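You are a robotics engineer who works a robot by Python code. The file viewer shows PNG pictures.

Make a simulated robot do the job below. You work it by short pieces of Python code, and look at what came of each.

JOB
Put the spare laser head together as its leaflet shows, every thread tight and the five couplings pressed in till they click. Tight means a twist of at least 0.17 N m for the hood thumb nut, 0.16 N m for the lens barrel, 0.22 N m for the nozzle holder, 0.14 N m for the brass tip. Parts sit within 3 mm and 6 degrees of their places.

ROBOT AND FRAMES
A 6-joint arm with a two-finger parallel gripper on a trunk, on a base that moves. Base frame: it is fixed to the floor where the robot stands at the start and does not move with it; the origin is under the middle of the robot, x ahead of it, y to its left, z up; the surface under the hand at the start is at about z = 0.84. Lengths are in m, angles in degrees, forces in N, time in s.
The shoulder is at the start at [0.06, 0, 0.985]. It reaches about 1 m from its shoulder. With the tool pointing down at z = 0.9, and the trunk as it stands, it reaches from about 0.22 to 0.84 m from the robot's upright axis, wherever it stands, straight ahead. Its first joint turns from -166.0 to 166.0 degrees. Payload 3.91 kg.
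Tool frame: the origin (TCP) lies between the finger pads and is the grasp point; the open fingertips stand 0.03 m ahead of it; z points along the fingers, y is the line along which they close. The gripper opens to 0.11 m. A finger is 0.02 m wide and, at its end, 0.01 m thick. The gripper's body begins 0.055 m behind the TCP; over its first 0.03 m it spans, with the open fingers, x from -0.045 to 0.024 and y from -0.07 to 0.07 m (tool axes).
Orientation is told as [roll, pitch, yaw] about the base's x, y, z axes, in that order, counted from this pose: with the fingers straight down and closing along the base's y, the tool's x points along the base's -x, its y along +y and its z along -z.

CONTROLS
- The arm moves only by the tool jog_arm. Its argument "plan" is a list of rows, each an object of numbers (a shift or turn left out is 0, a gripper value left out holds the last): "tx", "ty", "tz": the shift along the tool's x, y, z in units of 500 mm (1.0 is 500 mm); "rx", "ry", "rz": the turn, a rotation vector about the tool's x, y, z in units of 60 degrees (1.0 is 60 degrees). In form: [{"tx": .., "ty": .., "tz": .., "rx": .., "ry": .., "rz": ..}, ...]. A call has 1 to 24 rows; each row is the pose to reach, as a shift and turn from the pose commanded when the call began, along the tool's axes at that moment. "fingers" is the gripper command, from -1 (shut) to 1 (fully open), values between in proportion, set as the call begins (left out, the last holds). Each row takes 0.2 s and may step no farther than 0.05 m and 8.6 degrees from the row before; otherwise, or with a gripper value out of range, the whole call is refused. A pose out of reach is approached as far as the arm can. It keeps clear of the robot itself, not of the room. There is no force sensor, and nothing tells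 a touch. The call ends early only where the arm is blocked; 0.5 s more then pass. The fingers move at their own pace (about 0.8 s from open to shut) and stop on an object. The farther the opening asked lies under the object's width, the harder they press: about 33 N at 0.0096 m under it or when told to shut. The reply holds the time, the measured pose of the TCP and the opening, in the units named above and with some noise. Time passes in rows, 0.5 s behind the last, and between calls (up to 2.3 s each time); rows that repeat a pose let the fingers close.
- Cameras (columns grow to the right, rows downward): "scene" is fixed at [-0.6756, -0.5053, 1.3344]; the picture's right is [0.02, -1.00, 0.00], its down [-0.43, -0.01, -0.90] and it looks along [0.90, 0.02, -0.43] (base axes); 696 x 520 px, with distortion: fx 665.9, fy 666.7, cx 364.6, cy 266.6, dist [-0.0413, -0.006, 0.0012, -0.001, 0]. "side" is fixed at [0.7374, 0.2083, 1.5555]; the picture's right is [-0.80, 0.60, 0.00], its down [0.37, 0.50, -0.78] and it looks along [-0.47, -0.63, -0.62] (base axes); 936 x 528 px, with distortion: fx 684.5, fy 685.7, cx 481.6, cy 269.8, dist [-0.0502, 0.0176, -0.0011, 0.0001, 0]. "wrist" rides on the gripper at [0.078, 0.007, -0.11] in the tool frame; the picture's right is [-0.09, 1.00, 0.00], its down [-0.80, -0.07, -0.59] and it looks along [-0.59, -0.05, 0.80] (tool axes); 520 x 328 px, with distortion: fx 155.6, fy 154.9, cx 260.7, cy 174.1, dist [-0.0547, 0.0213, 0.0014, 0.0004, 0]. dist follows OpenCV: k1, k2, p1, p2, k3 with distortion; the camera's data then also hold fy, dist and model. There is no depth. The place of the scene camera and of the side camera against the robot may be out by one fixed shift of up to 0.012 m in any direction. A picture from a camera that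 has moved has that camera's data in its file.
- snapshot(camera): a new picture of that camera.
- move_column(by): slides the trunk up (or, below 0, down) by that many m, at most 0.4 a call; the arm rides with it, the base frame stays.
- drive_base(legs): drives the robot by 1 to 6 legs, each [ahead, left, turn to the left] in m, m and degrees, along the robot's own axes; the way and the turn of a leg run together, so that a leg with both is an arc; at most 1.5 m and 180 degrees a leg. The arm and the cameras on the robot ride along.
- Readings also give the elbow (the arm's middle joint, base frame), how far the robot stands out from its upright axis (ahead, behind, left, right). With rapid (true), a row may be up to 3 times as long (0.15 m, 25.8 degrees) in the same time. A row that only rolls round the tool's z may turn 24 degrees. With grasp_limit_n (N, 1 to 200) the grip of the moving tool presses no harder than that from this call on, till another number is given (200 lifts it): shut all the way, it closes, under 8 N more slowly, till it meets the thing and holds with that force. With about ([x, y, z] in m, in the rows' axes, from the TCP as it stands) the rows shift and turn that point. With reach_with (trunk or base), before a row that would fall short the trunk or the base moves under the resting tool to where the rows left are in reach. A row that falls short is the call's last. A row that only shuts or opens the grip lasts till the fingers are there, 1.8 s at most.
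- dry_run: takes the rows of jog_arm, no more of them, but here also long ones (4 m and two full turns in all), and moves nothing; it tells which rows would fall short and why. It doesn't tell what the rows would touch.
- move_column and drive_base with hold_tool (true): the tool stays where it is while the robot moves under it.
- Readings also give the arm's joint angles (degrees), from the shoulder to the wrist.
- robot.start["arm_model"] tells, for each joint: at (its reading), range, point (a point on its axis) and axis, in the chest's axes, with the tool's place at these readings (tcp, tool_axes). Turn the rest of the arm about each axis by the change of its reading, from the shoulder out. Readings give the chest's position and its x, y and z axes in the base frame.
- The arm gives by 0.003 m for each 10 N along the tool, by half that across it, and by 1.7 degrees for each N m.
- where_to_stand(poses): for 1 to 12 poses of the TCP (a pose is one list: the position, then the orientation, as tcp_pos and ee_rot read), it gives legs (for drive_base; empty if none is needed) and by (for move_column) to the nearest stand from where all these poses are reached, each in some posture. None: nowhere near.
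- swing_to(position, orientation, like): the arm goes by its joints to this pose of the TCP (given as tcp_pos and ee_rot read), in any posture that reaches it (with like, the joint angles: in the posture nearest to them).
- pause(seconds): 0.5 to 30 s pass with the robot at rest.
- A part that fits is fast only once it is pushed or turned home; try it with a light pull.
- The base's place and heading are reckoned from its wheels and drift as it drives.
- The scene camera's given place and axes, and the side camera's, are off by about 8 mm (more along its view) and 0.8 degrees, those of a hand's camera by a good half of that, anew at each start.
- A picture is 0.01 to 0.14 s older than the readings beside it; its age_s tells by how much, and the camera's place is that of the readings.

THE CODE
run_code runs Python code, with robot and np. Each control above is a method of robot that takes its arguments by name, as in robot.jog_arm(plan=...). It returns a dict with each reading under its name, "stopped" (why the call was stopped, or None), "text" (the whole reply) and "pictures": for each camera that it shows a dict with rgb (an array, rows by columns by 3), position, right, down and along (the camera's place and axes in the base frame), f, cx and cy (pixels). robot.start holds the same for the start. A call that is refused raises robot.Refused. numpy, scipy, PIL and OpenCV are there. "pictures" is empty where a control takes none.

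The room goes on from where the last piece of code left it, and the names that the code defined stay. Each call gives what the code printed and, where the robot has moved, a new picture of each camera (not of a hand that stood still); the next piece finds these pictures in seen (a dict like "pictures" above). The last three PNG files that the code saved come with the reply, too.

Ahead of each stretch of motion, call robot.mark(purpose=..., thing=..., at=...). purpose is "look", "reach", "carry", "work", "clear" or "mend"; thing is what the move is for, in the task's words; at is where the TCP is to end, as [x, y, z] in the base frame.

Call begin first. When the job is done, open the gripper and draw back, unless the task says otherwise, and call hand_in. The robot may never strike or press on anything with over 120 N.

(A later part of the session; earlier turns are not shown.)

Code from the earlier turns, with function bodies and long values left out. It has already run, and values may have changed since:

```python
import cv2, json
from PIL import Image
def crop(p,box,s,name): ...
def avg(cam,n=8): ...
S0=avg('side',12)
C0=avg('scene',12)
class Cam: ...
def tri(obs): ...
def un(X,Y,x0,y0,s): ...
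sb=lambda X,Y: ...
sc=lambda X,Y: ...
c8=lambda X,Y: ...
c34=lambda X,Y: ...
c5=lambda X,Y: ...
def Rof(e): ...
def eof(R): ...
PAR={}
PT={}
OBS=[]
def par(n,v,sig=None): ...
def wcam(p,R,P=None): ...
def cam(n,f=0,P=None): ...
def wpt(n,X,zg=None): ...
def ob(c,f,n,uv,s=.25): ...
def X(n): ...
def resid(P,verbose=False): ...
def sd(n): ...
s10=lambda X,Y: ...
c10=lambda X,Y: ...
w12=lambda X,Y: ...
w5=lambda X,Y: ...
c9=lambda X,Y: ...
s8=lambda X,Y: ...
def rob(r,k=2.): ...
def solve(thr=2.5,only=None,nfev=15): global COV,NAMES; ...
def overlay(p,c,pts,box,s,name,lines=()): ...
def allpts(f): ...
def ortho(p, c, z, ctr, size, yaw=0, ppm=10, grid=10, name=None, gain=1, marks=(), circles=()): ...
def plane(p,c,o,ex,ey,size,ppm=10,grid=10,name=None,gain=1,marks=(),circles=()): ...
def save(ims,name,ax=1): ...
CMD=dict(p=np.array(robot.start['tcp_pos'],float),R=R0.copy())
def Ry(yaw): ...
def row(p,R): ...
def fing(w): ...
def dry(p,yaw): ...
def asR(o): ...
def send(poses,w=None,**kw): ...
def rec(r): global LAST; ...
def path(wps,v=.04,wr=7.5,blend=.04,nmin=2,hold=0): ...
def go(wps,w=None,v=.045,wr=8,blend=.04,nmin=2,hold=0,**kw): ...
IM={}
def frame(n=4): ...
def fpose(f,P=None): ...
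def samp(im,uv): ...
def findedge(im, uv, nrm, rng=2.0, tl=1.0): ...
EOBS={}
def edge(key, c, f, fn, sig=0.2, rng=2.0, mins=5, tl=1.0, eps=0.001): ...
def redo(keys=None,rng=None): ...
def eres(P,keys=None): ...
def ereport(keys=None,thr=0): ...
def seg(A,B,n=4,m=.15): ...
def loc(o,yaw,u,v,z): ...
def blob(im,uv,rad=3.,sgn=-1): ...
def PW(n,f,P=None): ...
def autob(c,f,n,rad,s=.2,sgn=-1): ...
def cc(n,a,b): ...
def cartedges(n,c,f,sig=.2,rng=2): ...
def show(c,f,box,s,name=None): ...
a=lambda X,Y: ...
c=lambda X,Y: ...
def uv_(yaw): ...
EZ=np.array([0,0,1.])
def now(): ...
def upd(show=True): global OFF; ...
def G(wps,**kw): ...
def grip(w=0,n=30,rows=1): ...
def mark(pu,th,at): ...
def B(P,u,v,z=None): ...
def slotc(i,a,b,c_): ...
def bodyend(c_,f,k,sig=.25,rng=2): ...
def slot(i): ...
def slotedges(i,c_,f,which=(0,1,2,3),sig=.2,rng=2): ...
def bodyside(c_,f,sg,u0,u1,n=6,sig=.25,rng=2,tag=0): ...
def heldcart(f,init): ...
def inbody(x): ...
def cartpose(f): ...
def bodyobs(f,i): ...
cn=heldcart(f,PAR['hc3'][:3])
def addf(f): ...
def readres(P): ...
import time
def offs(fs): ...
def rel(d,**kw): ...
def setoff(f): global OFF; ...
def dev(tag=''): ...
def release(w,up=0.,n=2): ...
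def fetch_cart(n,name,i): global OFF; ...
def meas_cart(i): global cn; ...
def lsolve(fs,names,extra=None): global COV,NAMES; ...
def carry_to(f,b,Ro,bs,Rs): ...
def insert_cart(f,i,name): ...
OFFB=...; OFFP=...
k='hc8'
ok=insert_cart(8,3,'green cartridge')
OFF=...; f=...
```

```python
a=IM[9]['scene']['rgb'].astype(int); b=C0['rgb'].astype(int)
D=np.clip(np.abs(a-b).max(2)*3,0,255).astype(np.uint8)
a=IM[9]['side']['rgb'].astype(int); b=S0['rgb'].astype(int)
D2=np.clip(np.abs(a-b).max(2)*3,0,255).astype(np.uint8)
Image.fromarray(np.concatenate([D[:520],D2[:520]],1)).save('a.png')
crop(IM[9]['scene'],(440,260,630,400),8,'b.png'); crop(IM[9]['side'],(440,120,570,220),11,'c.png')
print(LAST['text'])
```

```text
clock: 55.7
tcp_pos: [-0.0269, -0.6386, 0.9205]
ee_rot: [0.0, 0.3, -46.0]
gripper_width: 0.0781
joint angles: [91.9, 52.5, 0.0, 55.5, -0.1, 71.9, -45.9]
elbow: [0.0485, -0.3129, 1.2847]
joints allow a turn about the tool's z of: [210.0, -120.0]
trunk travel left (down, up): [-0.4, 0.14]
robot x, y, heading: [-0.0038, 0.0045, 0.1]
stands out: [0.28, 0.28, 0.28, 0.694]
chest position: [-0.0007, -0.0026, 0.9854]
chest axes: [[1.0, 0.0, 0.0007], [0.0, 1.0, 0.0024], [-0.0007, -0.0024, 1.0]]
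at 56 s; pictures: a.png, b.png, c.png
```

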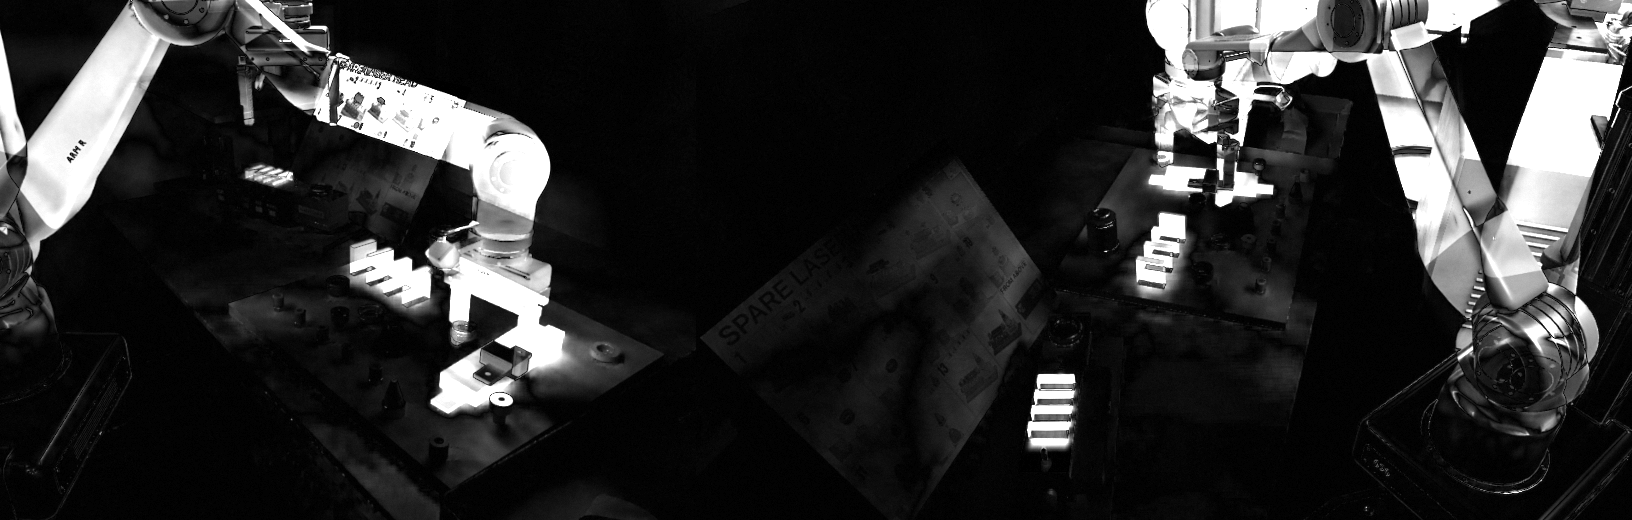

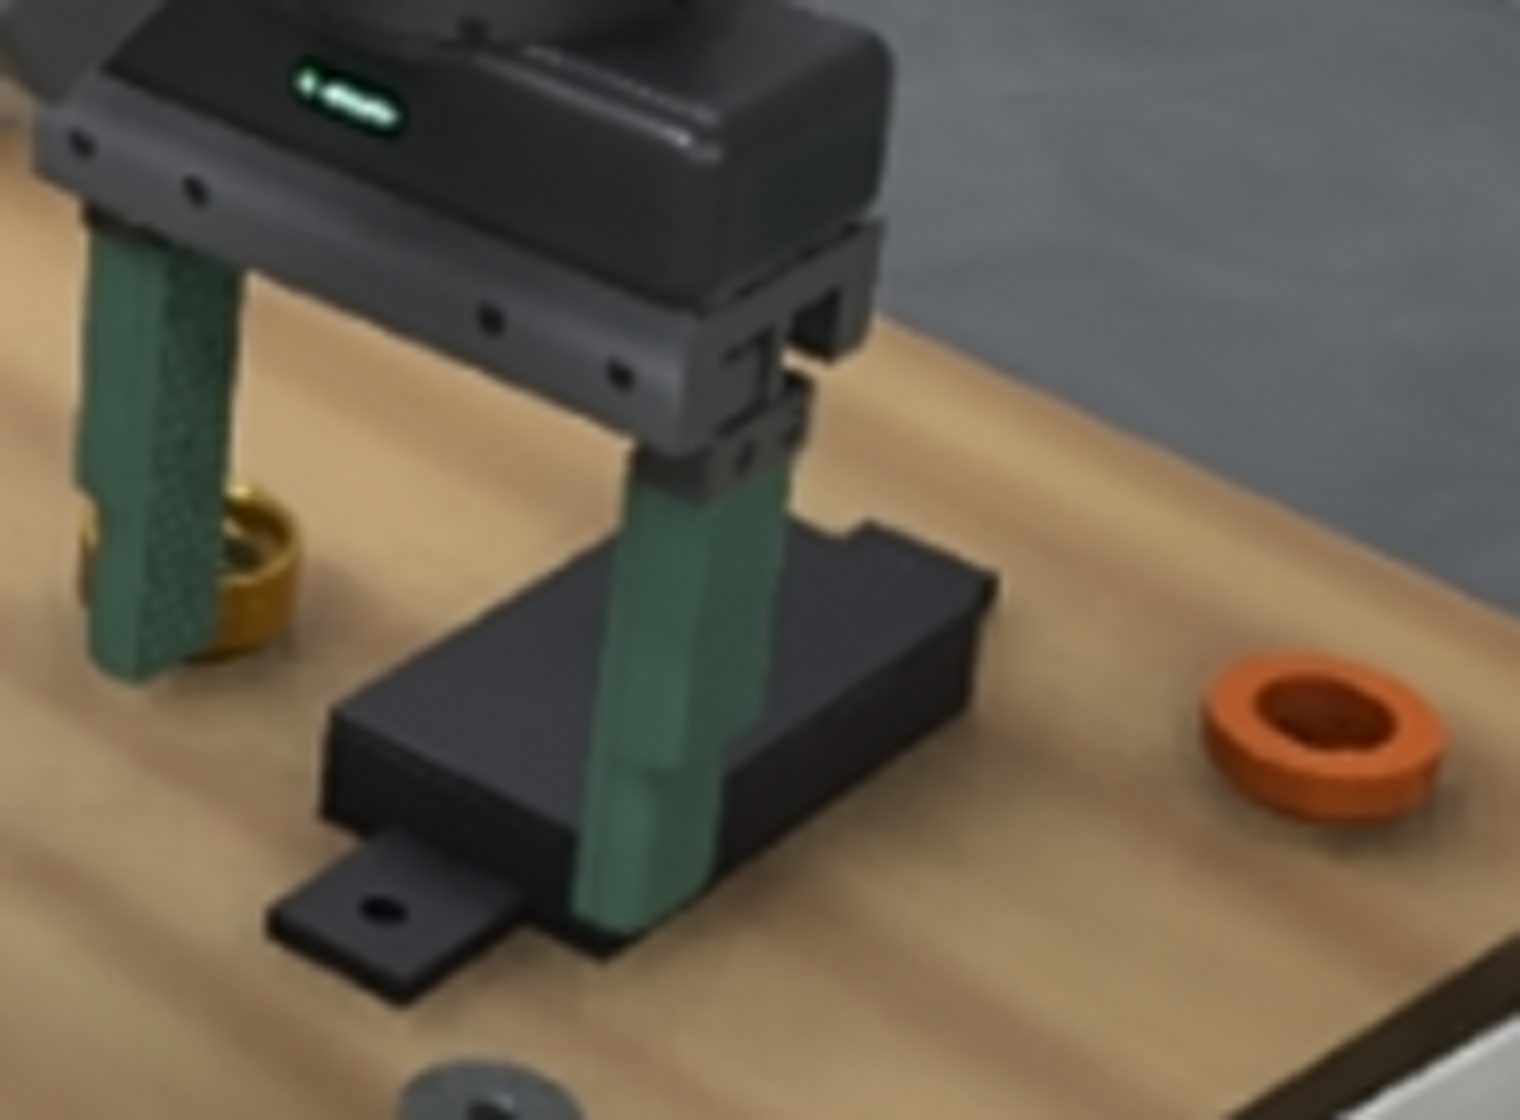

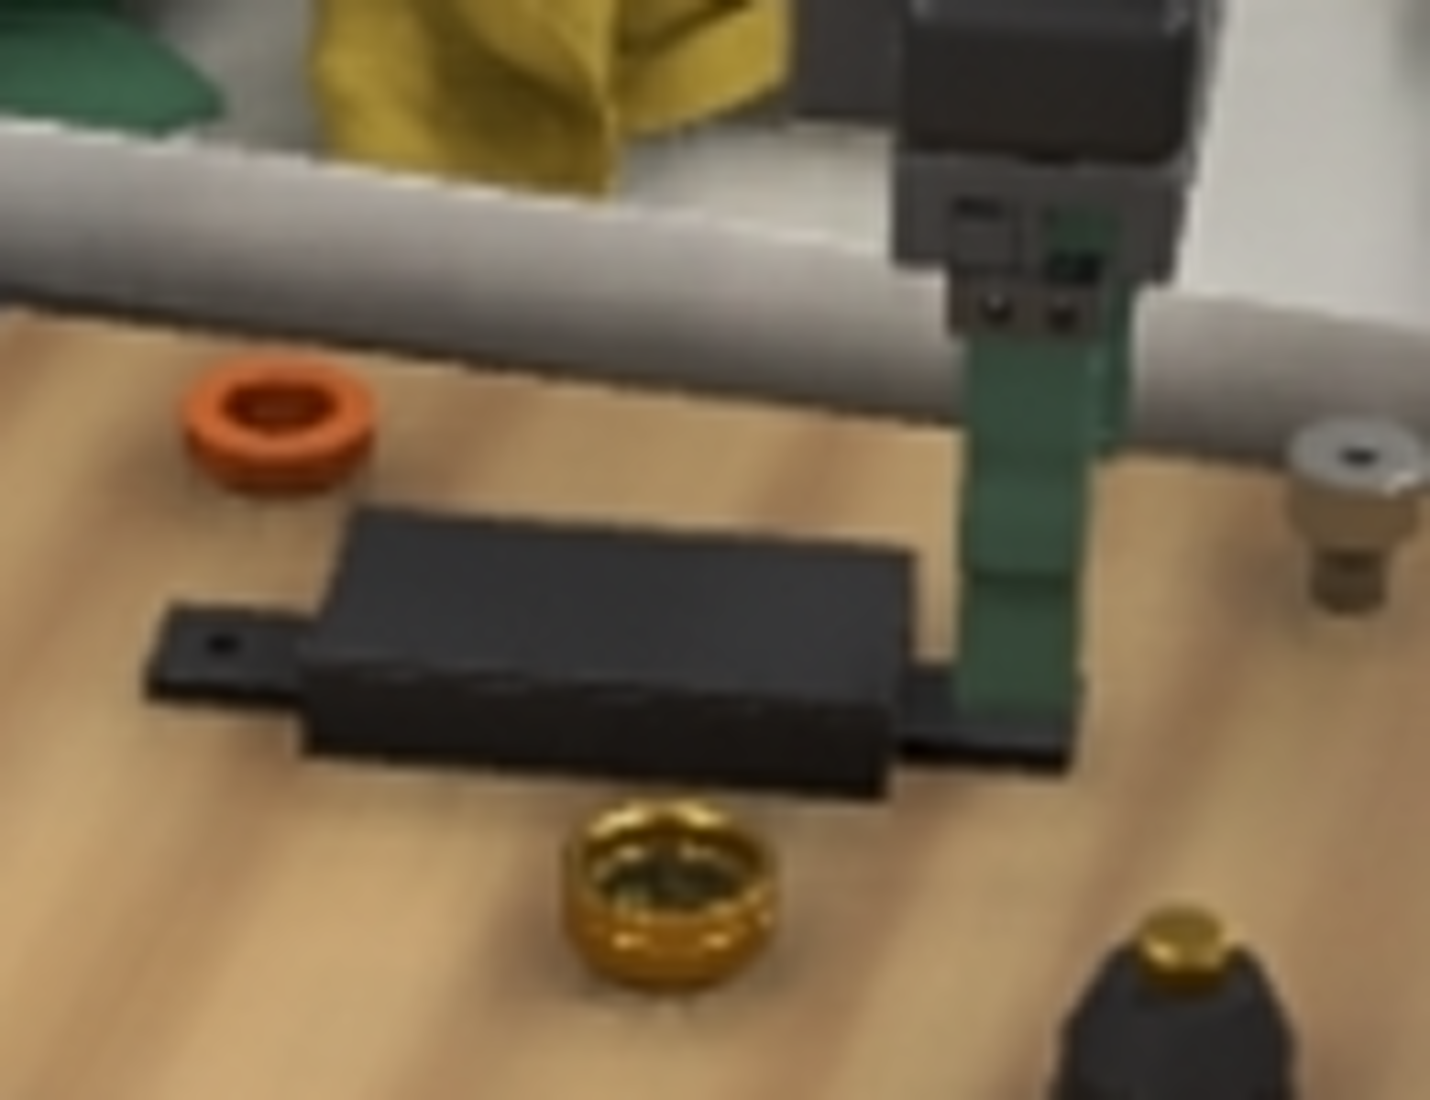

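```python
GF=[0,1,2,3,9]
def gsolve():
    import re
    names=[n for n in PAR if not (re.fullmatch(r'(f|hc|hh|hr)\d+',n) and int(re.sub(r'\D','',n)) not in GF) and n not in FROZEN]
    t0=time.time(); c=lsolve(GF,names); print('cost',c,'t',time.time()-t0)
    for c_,f,n,uv,s in OBS:
        if f in GF:
            e=cam(c_,f).proj(PW(n,f))-uv
            if np.abs(e).max()>2.5*s: print('  out',c_,f,n,e)
FROZEN=set()
a=lambda X,Y:un(X,Y,130,0,5); b=lambda X,Y:un(X,Y,440,260,8); c=lambda X,Y:un(X,Y,440,120,11)
for n,uv in [('s+2',b(81,143)),('s+1',b(194,188)),('s-1',b(490,318)),('s-2',b(620,373))]: ob('scene',9,n,uv,.15)
for n,uv,s in [('nut2',a(327,562),.2),('cgreen',a(1221,110),.4)]: ob('wrist',9,n,uv,s)
ob('side',9,'nut2',c(1358,456),.2); ob('side',9,'holder',c(1183,934),.3)
x,e=tri([(cam('side'),c(279,406)),(cam('scene'),b(1324,712))]); print(x,e); wpt('orange',x); ob('side',9,'orange',c(279,406),.3); ob('scene',9,'orange',b(1324,712),.3)
hB,e=tri([(cam('wrist',9),a(668,748)),(cam('scene'),b(383,908))]); hA=cam('side').onz(c(221,644),hB[2]); print(hA,hB,e)
d=hA-hB; par('hood',[*((hA+hB)/2)[:2],np.arctan2(d[1],d[0])],1); par('hdim',[.05,.027,.021,.082,.014,.005,.07],.01)
def HD(P,u,v,z): return loc(P['hood'],P['hood'][2],u,v,P['zb'][0]+z)
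def hoodpts(T):
    box=lambda a,b,h:(lambda P:T(P,a*P['hdim'][0],b*P['hdim'][1],h*P['hdim'][2]))
    tab=lambda a,b,h,k=1:(lambda P:T(P,a*(P['hdim'][0]+k*(P['hdim'][3]-P['hdim'][0])),b*P['hdim'][4],h*P['hdim'][5]))
    return box,tab
box,tab=hoodpts(HD)
PT['hA']=('w',lambda P,w:HD(P,P['hdim'][6],0,P['hdim'][5])); PT['hB']=('w',lambda P,w:HD(P,-P['hdim'][6],0,P['hdim'][5]))
ob('wrist',9,'hB',a(668,748),.2); ob('scene',9,'hB',b(383,908),.2); ob('side',9,'hA',c(221,644),.2)
for n,fn,o in [('hk1',box(-1,1,1),[('wrist',a(788,838)),('scene',b(331,712)),('side',c(896,702))]),('hk2',box(-1,-1,1),[('wrist',a(568,854)),('side',c(915,552))]),
   ('hk3',box(-1,1,0),[('scene',b(321,817)),('side',c(886,798)),('wrist',a(778,799))]),('hk4',box(-1,-1,0),[('scene',b(603,962)),('wrist',a(574,816))]),('hk5',box(1,-1,1),[('side',c(355,507))]),('hk6',box(1,1,0),[('side',c(303,753))]),('hk7',box(1,-1,0),[('scene',b(971,708))]),
   ('hk8',tab(-1,1,0),[('wrist',a(717,692)),('scene',b(265,933)),('side',c(1068,773))]),('hk9',tab(-1,-1,0),[('wrist',a(611,701)),('scene',b(402,1008))]),('hk10',tab(1,1,0),[('side',c(146,696))]),('hk11',tab(1,-1,1),[('side',c(170,605)),('scene',b(998,577))])]:
    PT[n]=('w',lambda P,w,fn=fn:fn(P))
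    for c_,uv in o: ob(c_,9,n,uv,.4)
gsolve()
for n in ['side','scene','wrist','tool','f9','zb','zh','zbody','body','hood','hdim','orange','nut2','nut1','zn']: print(n,PAR[n],sd(n))
offs([9]); print(inbody(X('stud1')),inbody(X('stud2')),inbody(X('boss')))
```

```text
[ 0.0225 -0.7951  0.8696] [array([0.0577, 0.0879]), array([ 0.1157, -0.1233])]
[ 0.0759 -0.7383  0.865 ] [-0.0258 -0.6388  0.865 ] [array([-0.2989,  0.4858]), array([-0.528 ,  0.1949])]
cost 148.3679843831327 t 49.195157051086426
  out side 0 hoodA [-0.4068 -0.5525]
  out scene 0 bd1 [-0.3436 -1.341 ]
side [-0.0063  0.0038 -0.0098  0.006  -0.0033 -0.0024] [0.001  0.0012 0.0011 0.0007 0.0011 0.0011]
scene [-0.0096  0.0051 -0.0079 -0.0068  0.0098  0.0034] [0.001  0.0011 0.001  0.0009 0.0011 0.0008]
wrist [ 0.005  -0.0041  0.0012 -0.0019  0.0106  0.0055] [0.0003 0.0001 0.0003 0.0012 0.0012 0.001 ]
tool [ 0.0006 -0.     -0.0002  0.0017 -0.0004 -0.0008] [0.0004 0.0004 0.0004 0.0008 0.0008 0.0008]
f9 [ 0.0005 -0.0005  0.0011 -0.      0.001  -0.0001] [0.0004 0.0004 0.0004 0.0009 0.001  0.0009]
zb [0.8576] [0.0005]
zh [0.9049] [0.0005]
zbody [0.9185] [0.0005]
body [ 0.5314 -0.3021  0.9407] [0.0005 0.0005 0.0013]
hood [ 0.0249 -0.6905 -0.8005] [0.0005 0.0004 0.0029]
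hdim [0.0507 0.0264 0.0195 0.0814 0.0126 0.0055 0.0702] [0.0002 0.0002 0.0004 0.0003 0.0002 0.0003 0.0003]
orange [ 0.0221 -0.7952  0.8692] [0.0007 0.0006 0.0006]
nut2 [-0.1041 -0.6406] [0.0005 0.0005]
nut1 [ 0.0843 -0.4581] [0.0003 0.0003]
zn [0.886] [0.0005]
9 true-cmd [-0.58 -0.52  1.2 ] true-read [ 0.04  0.72 -0.1 ] rot [0.15 0.16 0.06]
[-70.5196   0.2167  15.201 ] [69.7091  0.0486 15.201 ] [-129.7892    0.3943   11.3031]
at 56 s; pictures: none, as the robot has not moved
```

```python
OBS[:]=[o for o in OBS if not(o[0]=='scene' and o[2]=='bd1')]
YB=np.degrees(PAR['body'][2]); ub,vb=uv_(YB)
YH=np.degrees(PAR['hood'][2]); setoff(9)
t=HD(PAR,0,0,.034)
mark('reach','hood',t)
G([(t+[0,0,.03],YH),(t,YH)],w=.07,v=.025,blend=.015); dev()
grip(0,25); dev()
f=frame(); addf(f)
show('wrist',f,(190,50,340,210),6,'a.png');
```

```text
OFF [-0.5842 -0.5182  1.2004]
t57.5 tcp [ 0.0244 -0.6898  0.8901] rot [-0.1, 0.2, -46.0] err mm [-1.1  0.1 -0.3] deg [ 0.07  0.21 -0.13] w 0.0701 j7 -41.3 chest z 0.9854 
    dev mm [-0.2   1.03 -2.26]
t58.6 tcp [ 0.0245 -0.6899  0.8906] rot [0.0, 0.1, -46.0] err mm [-1.   0.   0.2] deg [ 0.07  0.07 -0.13] w 0.0535 j7 -41.4 chest z 0.9854 
    dev mm [-0.09  0.9  -1.78]
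frame 10 cam-derived [ 0.0256 -0.6896  0.8888] [  0.1473   0.1349 -46.0551]
at 59 s; pictures: scene, wrist, side, a.png
```

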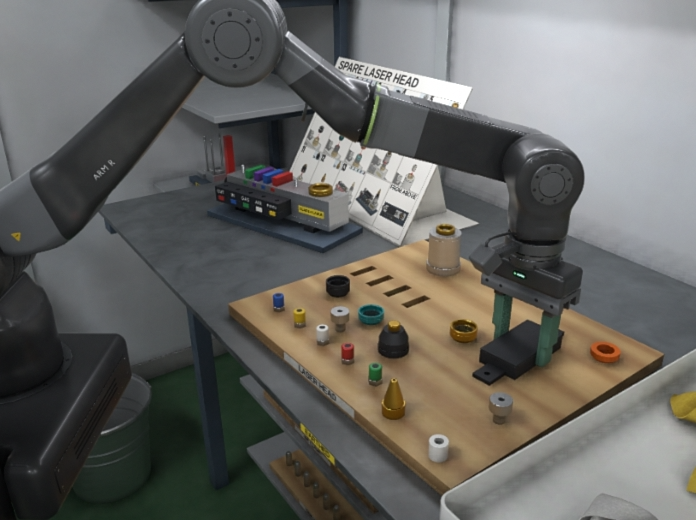

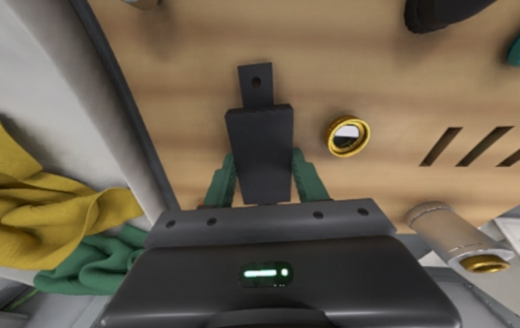

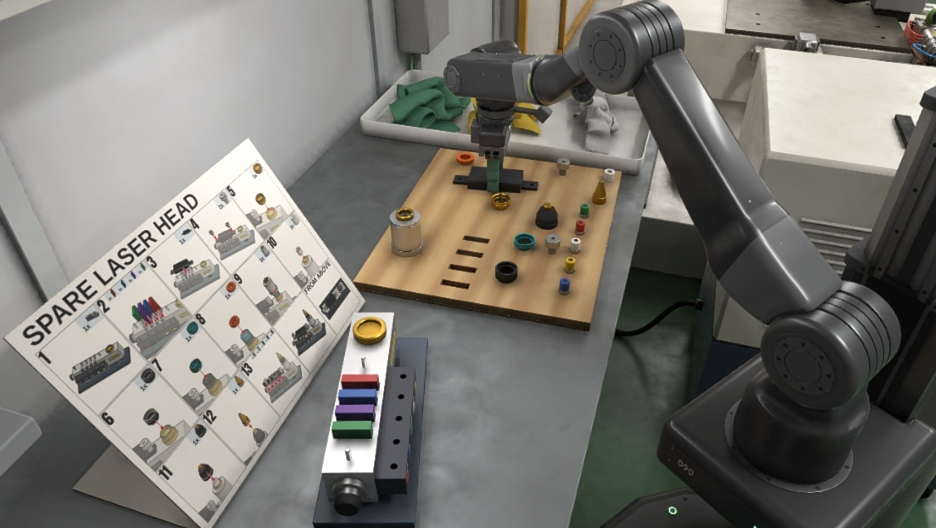

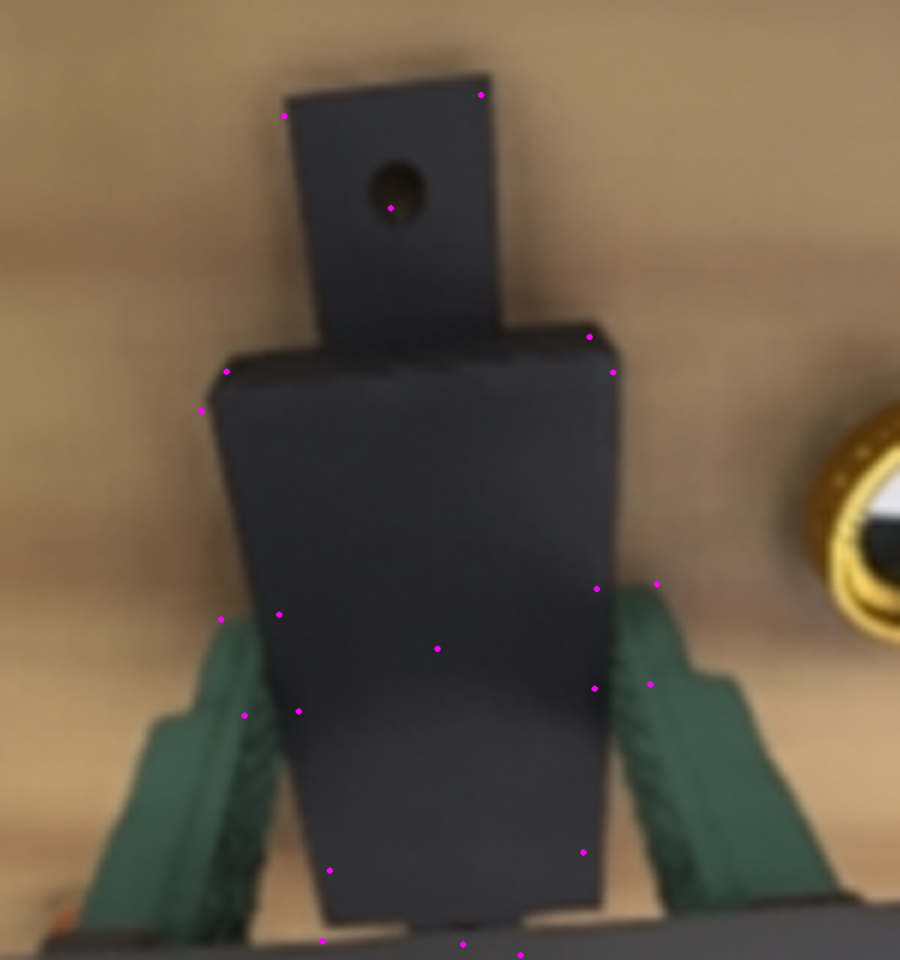

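```python
p0=CMD['p']+OFF; OFF=OFFB
t=B(PAR,0,0)+[0,0,.016+.005+.033]
mark('carry','hood',B(PAR,0,0)+[0,0,.033])
go([(CMD['p']+[0,0,.03],YH),(np.r_[p0[:2],1.0]+[.02,.03,0],YH),(np.r_[t[:2],1.005]-OFF,YB),(t-OFF,YB)],blend=.03); dev()
f=frame(); addf(f)
save([show('wrist',f,(200,20,330,210),5.5)[:1040], show('side',f,(305,330,405,490),6.5)],'a.png'); show('scene',f,(220,90,340,220),7,'b.png');
```

```text
t63.5 tcp [ 0.5321 -0.3016  0.9738] rot [0.0, 0.0, 53.8] err mm [-0.3  1.8  1.9] deg [ 0.   0.  -0.1] w 0.0535 j7 -79.8 chest z 0.9853 
    dev mm [0.12 0.48 0.88]
frame 11 cam-derived [ 0.5312 -0.3011  0.9726] [ 0.1817  0.1166 53.9465]
at 64 s; pictures: scene, wrist, side, a.png, b.png
```

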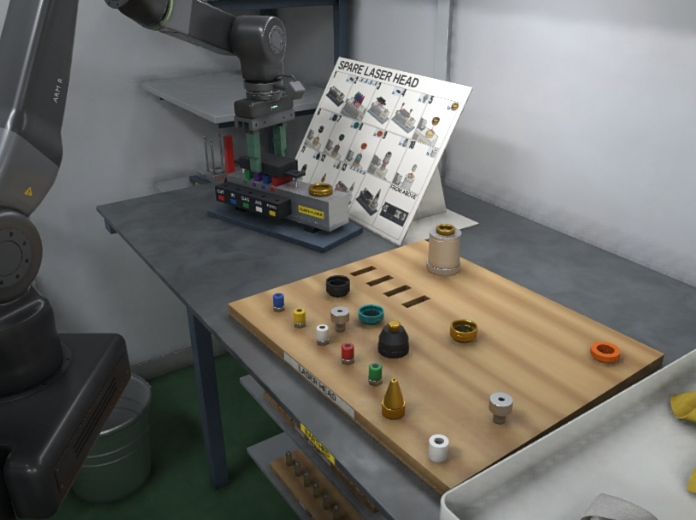

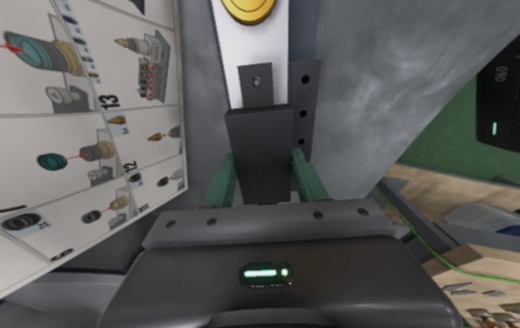

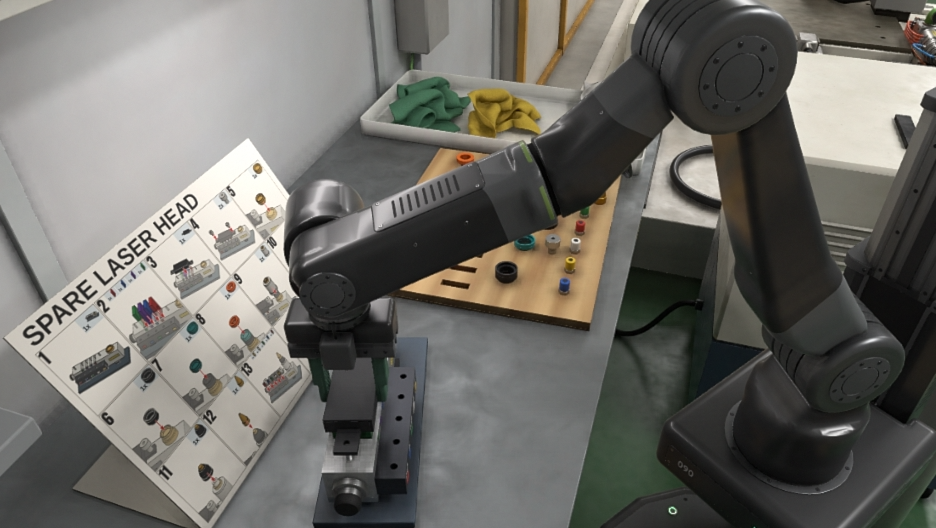

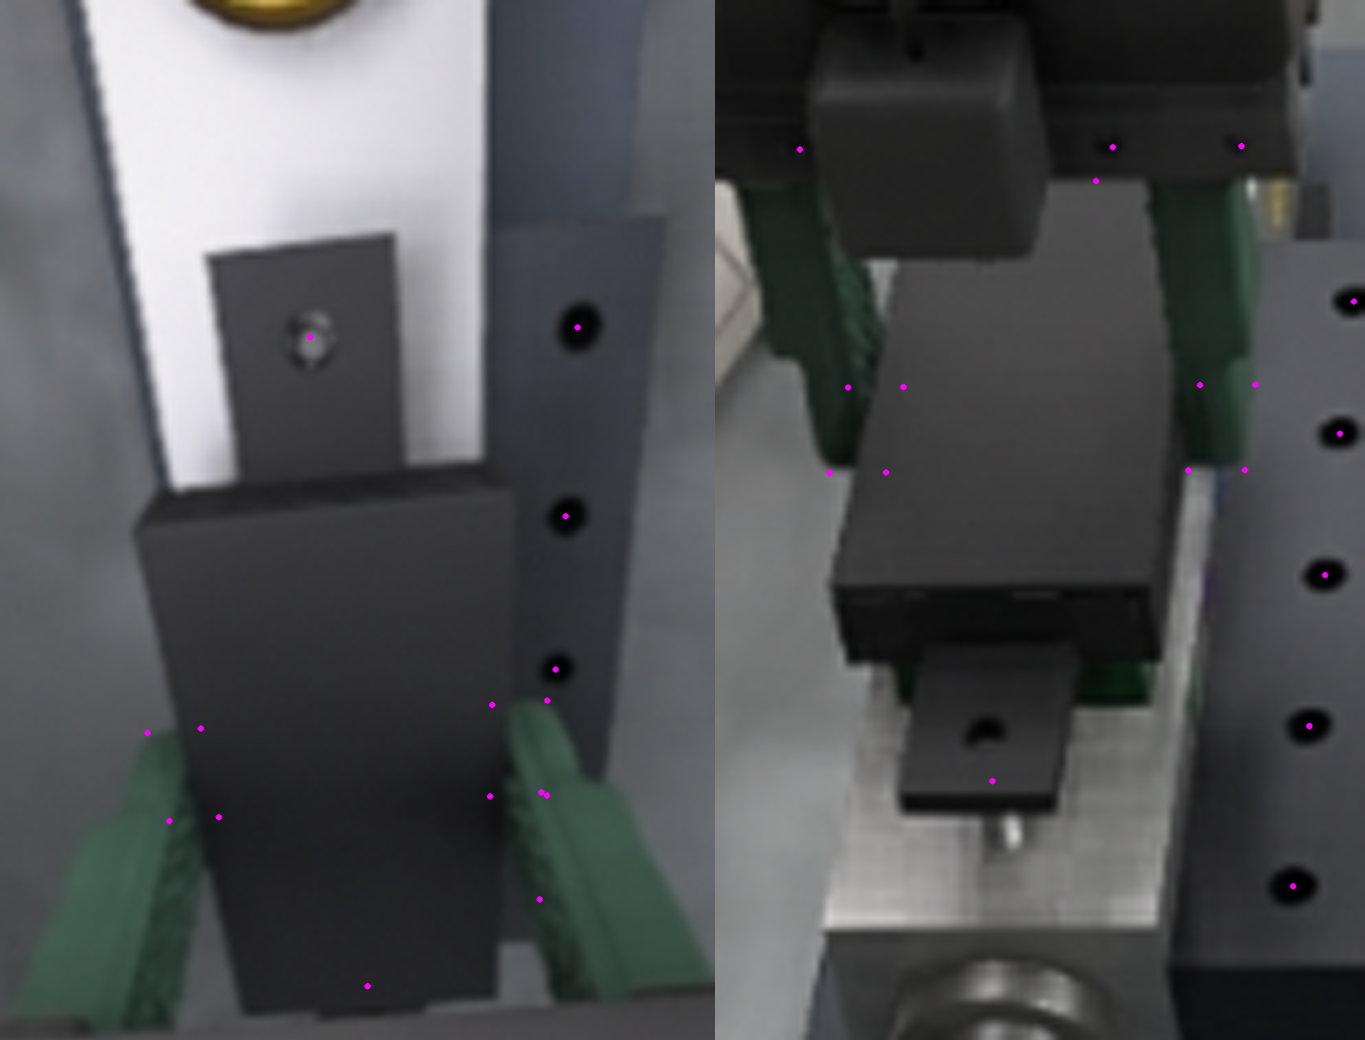

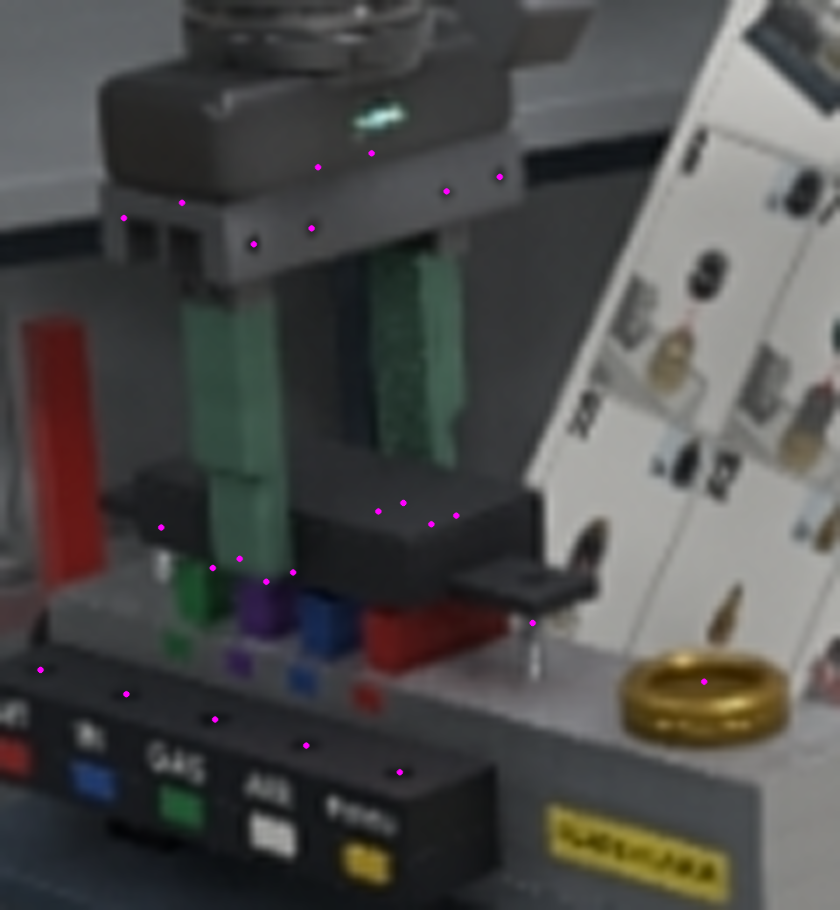

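```python
f=11
for n in('h_y','h_w','h_g'): print(autob('wrist',f,n,5.5,.15))
for n in('s+2','s+1','s-1','s-2'): print(n,autob('scene',f,n,1.8,.3))
bodyside('wrist',f,1,-.12,-.085,4,.3,2); bodyside('wrist',f,-1,-.12,-.06,5,.3,2)
par('hh11',[.001,0,.033,0,0,0],np.array([.002,.0005,.002,.01,.01,.005]))
def HH(P,u,v,z):
    p,R=fpose(11,P); x=P['hh11']; return p+R@(x[:3]+cv2.Rodrigues(x[3:])[0]@np.array([-u,v,-z]))
box,tab=hoodpts(HH)
a=lambda X,Y:un(X,Y,200,20,5.5); s=lambda X,Y:un(X-715,Y,305,330,6.5); b=lambda X,Y:un(X,Y,220,90,7)
PT['hhA']=('w',lambda P,w:HH(P,P['hdim'][6],0,P['hdim'][5])); PT['hhB']=('w',lambda P,w:HH(P,-P['hdim'][6],0,P['hdim'][5]))
ob('wrist',f,'hhB',a(311,338),.3); ob('side',f,'hhA',s(984,733),.3); ob('scene',f,'hhB',b(533,578),.4)
lsolve(f,['f11','hh11'])
def E(c_,A,B_,k=4,sig=.25,m=.15): edge(('hh',len(EOBS)),c_,11,seg(A,B_,k,m),sig,2.5)
E('wrist',tab(-1,-1,1),tab(-1,1,1));E('wrist',tab(-1,-1,1),tab(-1,-1,1,.2));E('wrist',tab(-1,1,1),tab(-1,1,1,.2));E('wrist',box(-1,-1,1),box(0,-1,1));E('wrist',box(1,-1,1),box(1,-.4,1),2);E('wrist',box(1,1,1),box(1,.5,1),2)
E('wrist',box(-1,-1,0),box(-1,-.55,0),2);E('wrist',box(-1,1,0),box(-1,.55,0),2)
E('side',tab(1,-1,0),tab(1,1,0));E('side',tab(1,-1,1),tab(1,-1,1,.4),2);E('side',box(1,-1,1),box(.3,-1,1));E('side',box(1,1,0),box(.3,1,0));E('side',box(1,-1,1),box(1,1,1));E('side',tab(1,1,0),tab(1,1,0,.5),2);E('side',tab(1,-1,1),tab(1,1,1))
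for it in range(2):
    lsolve([9,11],['f11','hh11','hdim','hood']); redo(lambda q:q[2]==11,1.5)
lsolve([9,11],['f11','hh11','hdim','hood']); ereport([q for q in EOBS if q[2]==11],.3); print(PAR['hh11'],sd('hh11'),PAR['hdim']); offs([11])
h=PAR['hdim'][6]
print(inbody(HH(PAR,h,0,0)),inbody(HH(PAR,-h,0,0)),inbody(HH(PAR,0,.026,0)),inbody(HH(PAR,0,-.026,0)))
save([show('wrist',f,(200,20,330,210),5.5)[:1040], show('side',f,(305,330,405,490),6.5)],'a.png')
```

```text
[ 0.41 -0.1 ]
[ 0.45 -0.05]
[ 0.42 -0.07]
s+2 [-0.1  -0.02]
s+1 [ 0.2  -0.08]
s-1 [-0.06  0.17]
s-2 [-0.1  -0.15]
   (('hh', 207), 'wrist', 11) 4 mean -0.24 rms 0.59
[ 0.0011 -0.0003  0.0334 -0.0004  0.0026  0.0009] [0.0001 0.0001 0.0003 0.0058 0.0045 0.0012] [0.0506 0.0268 0.0204 0.0817 0.0127 0.0057 0.0702]
11 true-cmd [-1.07  1.49  1.14] true-read [-0.78 -0.3  -0.81] rot [-0.04  0.08  0.05]
[69.1762 -0.0609 20.8805] [-71.2356  -0.0676  21.4405] [-1.0308 25.9357 21.1888] [ -1.0285 -26.0643  21.1322]
at 64 s; pictures: a.png
```

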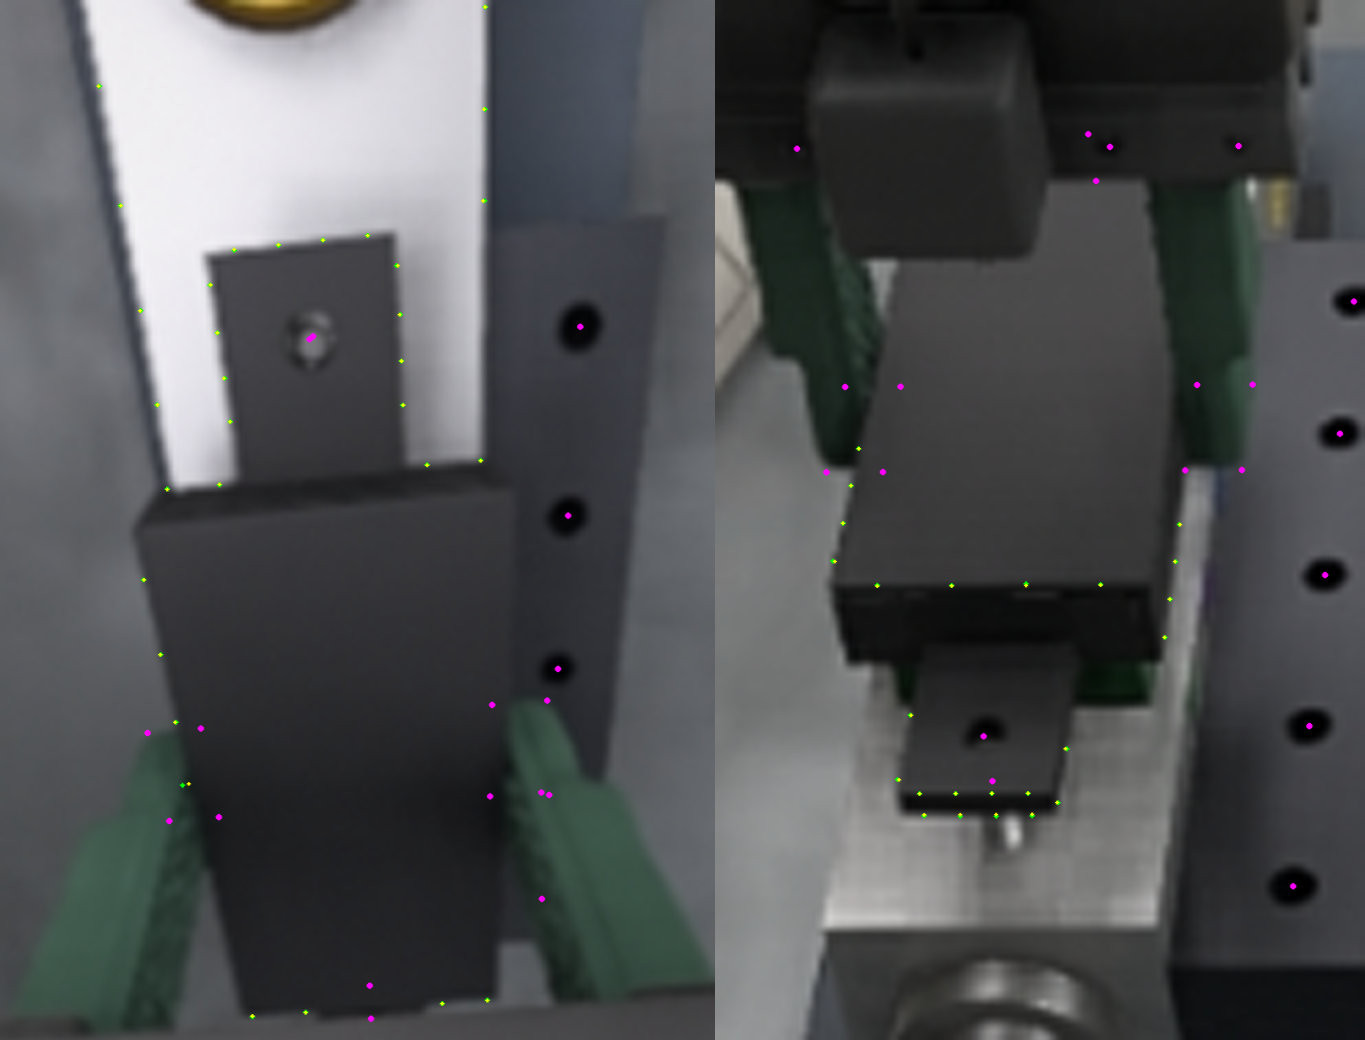

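```python
setoff(11)
c0=CMD['p']+ub*.001-[0,0,.0212]; Rc=CMD['R']
send([(c0+[0,0,z],Rc) for z in(.019,.0165,.014,.011)]); d=dev()
if d[2]<2.5:
    go([(c0-[0,0,.0015],Rc)],v=.005); dev()
f=frame(); addf(f)
save([show('wrist',f,(200,20,330,210),5.5)[:1040], show('side',f,(305,330,405,490),6.5)],'a.png'); show('scene',f,(220,120,340,220),8,'b.png');
```

```text
OFF [-1.0682  1.4928  1.1373]
t64.6 tcp [ 0.5331 -0.3008  0.9631] rot [0.1, 0.0, 53.8] err mm [0.1 1.8 1.4] deg [ 0.06  0.08 -0.1 ] w 0.0535 j7 -79.6 chest z 0.9853 
    dev mm [ 1.19  0.02 -0.71]
t65.7 tcp [ 0.532  -0.3014  0.9532] rot [0.0, 0.0, 53.8] err mm [-1.   1.2  4. ] deg [ 0.   0.  -0.1] w 0.0535 j7 -79.6 chest z 0.9854 
    dev mm [0.43 0.16 2.33]
frame 12 cam-derived [ 0.533  -0.2999  0.9518] [ 0.0878  0.1543 53.9889]
at 66 s; pictures: scene, wrist, side, a.png, b.png
```

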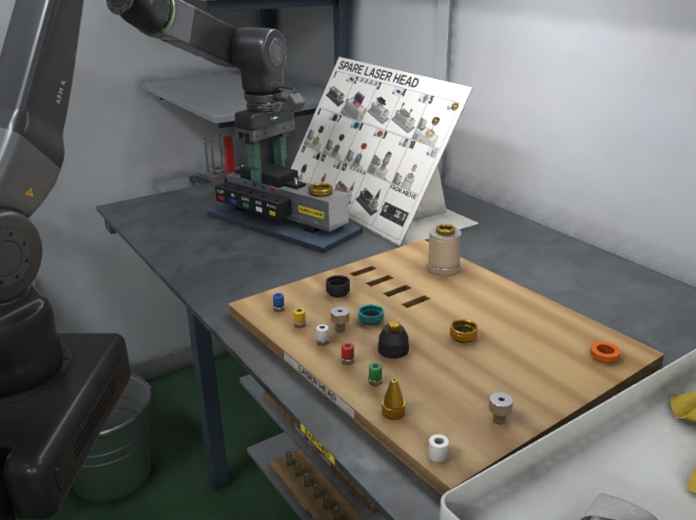

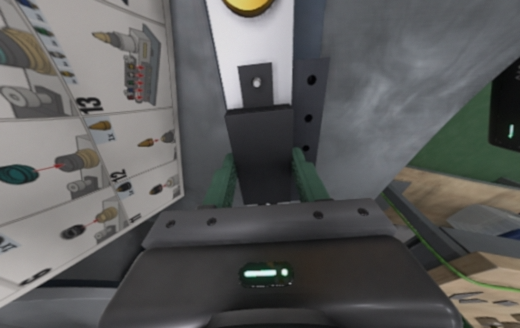

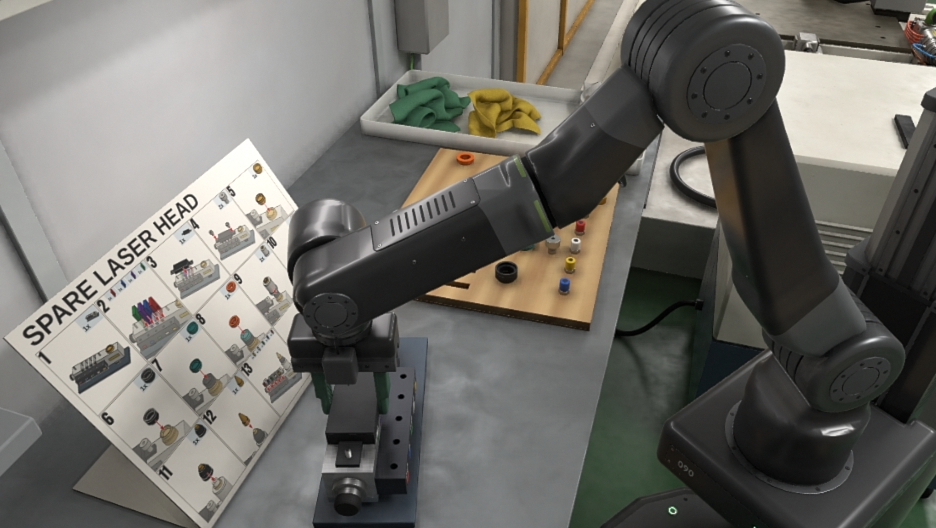

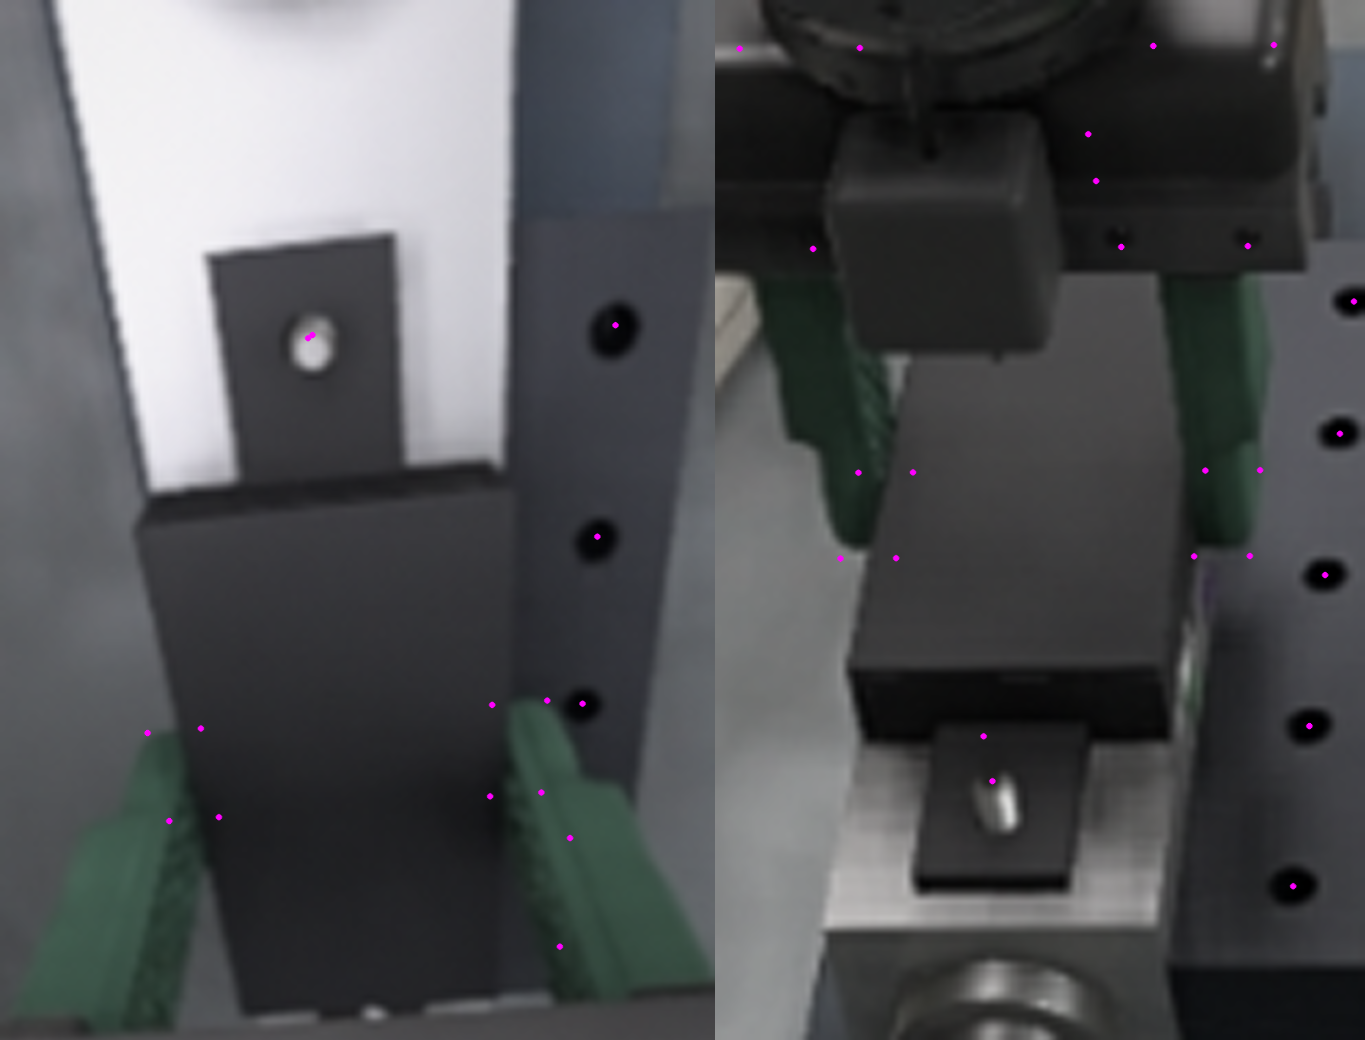

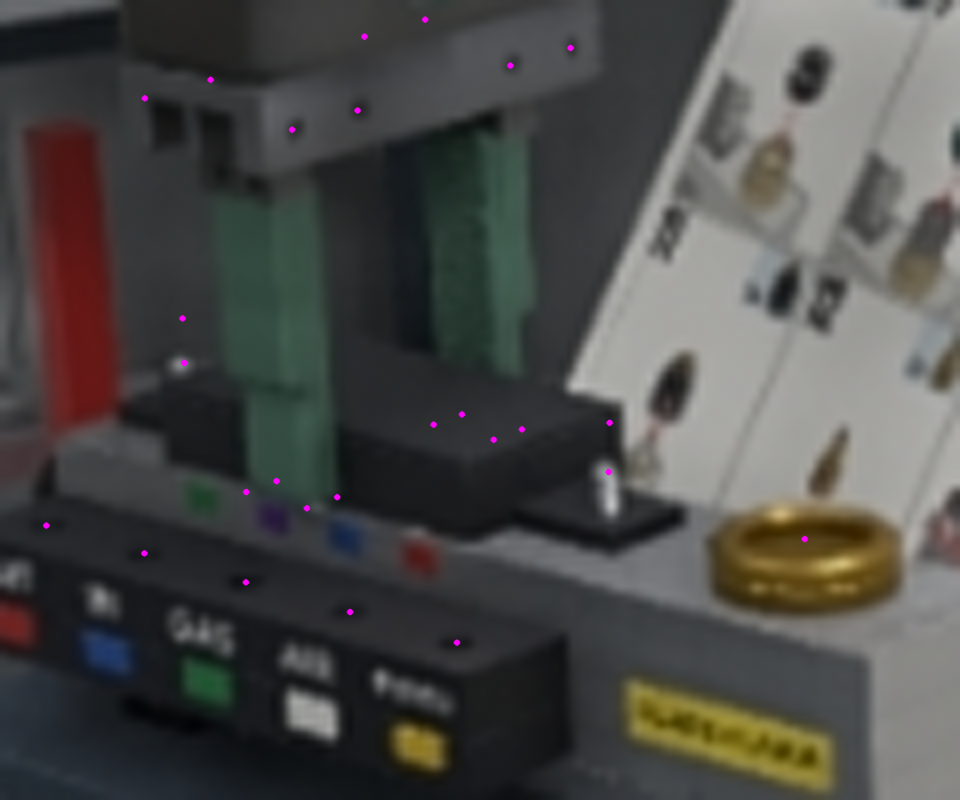

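```python
for n in ['hhA','hhB']: PT.pop(n)
OBS[:]=[o for o in OBS if o[2] not in('hhA','hhB')]
ZB=PAR['zb'][0]
def prof(xy,z0,c_,f,size=(60,70),ppm=6,gain=1.2):
    cm=cam(c_,f); d=np.r_[xy[:2],0]-cm.pos*[1,1,0]; d/=np.linalg.norm(d); ex=np.array([d[1],-d[0],0])
    return plane(IM[f][c_],cm,np.r_[xy[:2],z0],ex,EZ,size,ppm,gain=gain)
save([np.concatenate([prof(X(n),ZB+.02,c_,f,(60,70),6.5) for n in['nut2','gold','black','teal']],1) for c_,f in(('scene',11),('side',9))],'a.png',0)
save([np.concatenate([prof(X(n),ZB+.02,c_,f,(60,80),6.5) for n in['orange','ceramic','holder','tip']],1) for c_,f in(('scene',11),('side',9))],'b.png',0)
save([np.concatenate([prof(X('barrel'),ZB+.04,c_,f,(80,110),6),prof(X('cgreen'),ZB+.04,c_,f,(50,110),6),prof(X('boss'),PAR['zbody'][0],c_,f,(70,110),6)],1) for c_,f in(('scene',11),('side',9))],'c.png',0)
for n in ['nut1','nut2','gold','black','teal','orange','ceramic','holder','tip','barrel','cgreen']: print(n,X(n),round((X(n)[2]-ZB)*1e3,1))
```

```text
nut1 [ 0.0843 -0.4581  0.886 ] 28.3
nut2 [-0.1041 -0.6406  0.886 ] 28.3
gold [ 0.0666 -0.6215  0.8748] 17.2
black [ 0.1887 -0.4502  0.8767] 19.1
teal [ 0.1104 -0.4995  0.8715] 13.9
orange [ 0.0221 -0.7952  0.8692] 11.6
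ceramic [-0.1608 -0.5688  0.8774] 19.8
holder [ 0.0356 -0.5288  0.8967] 39.1
tip [-0.0909 -0.525   0.9012] 43.6
barrel [ 0.2718 -0.6144  0.9276] 70.0
cgreen [-0.034  -0.5052  0.8805] 22.8
at 66 s; pictures: a.png, b.png, c.png
```

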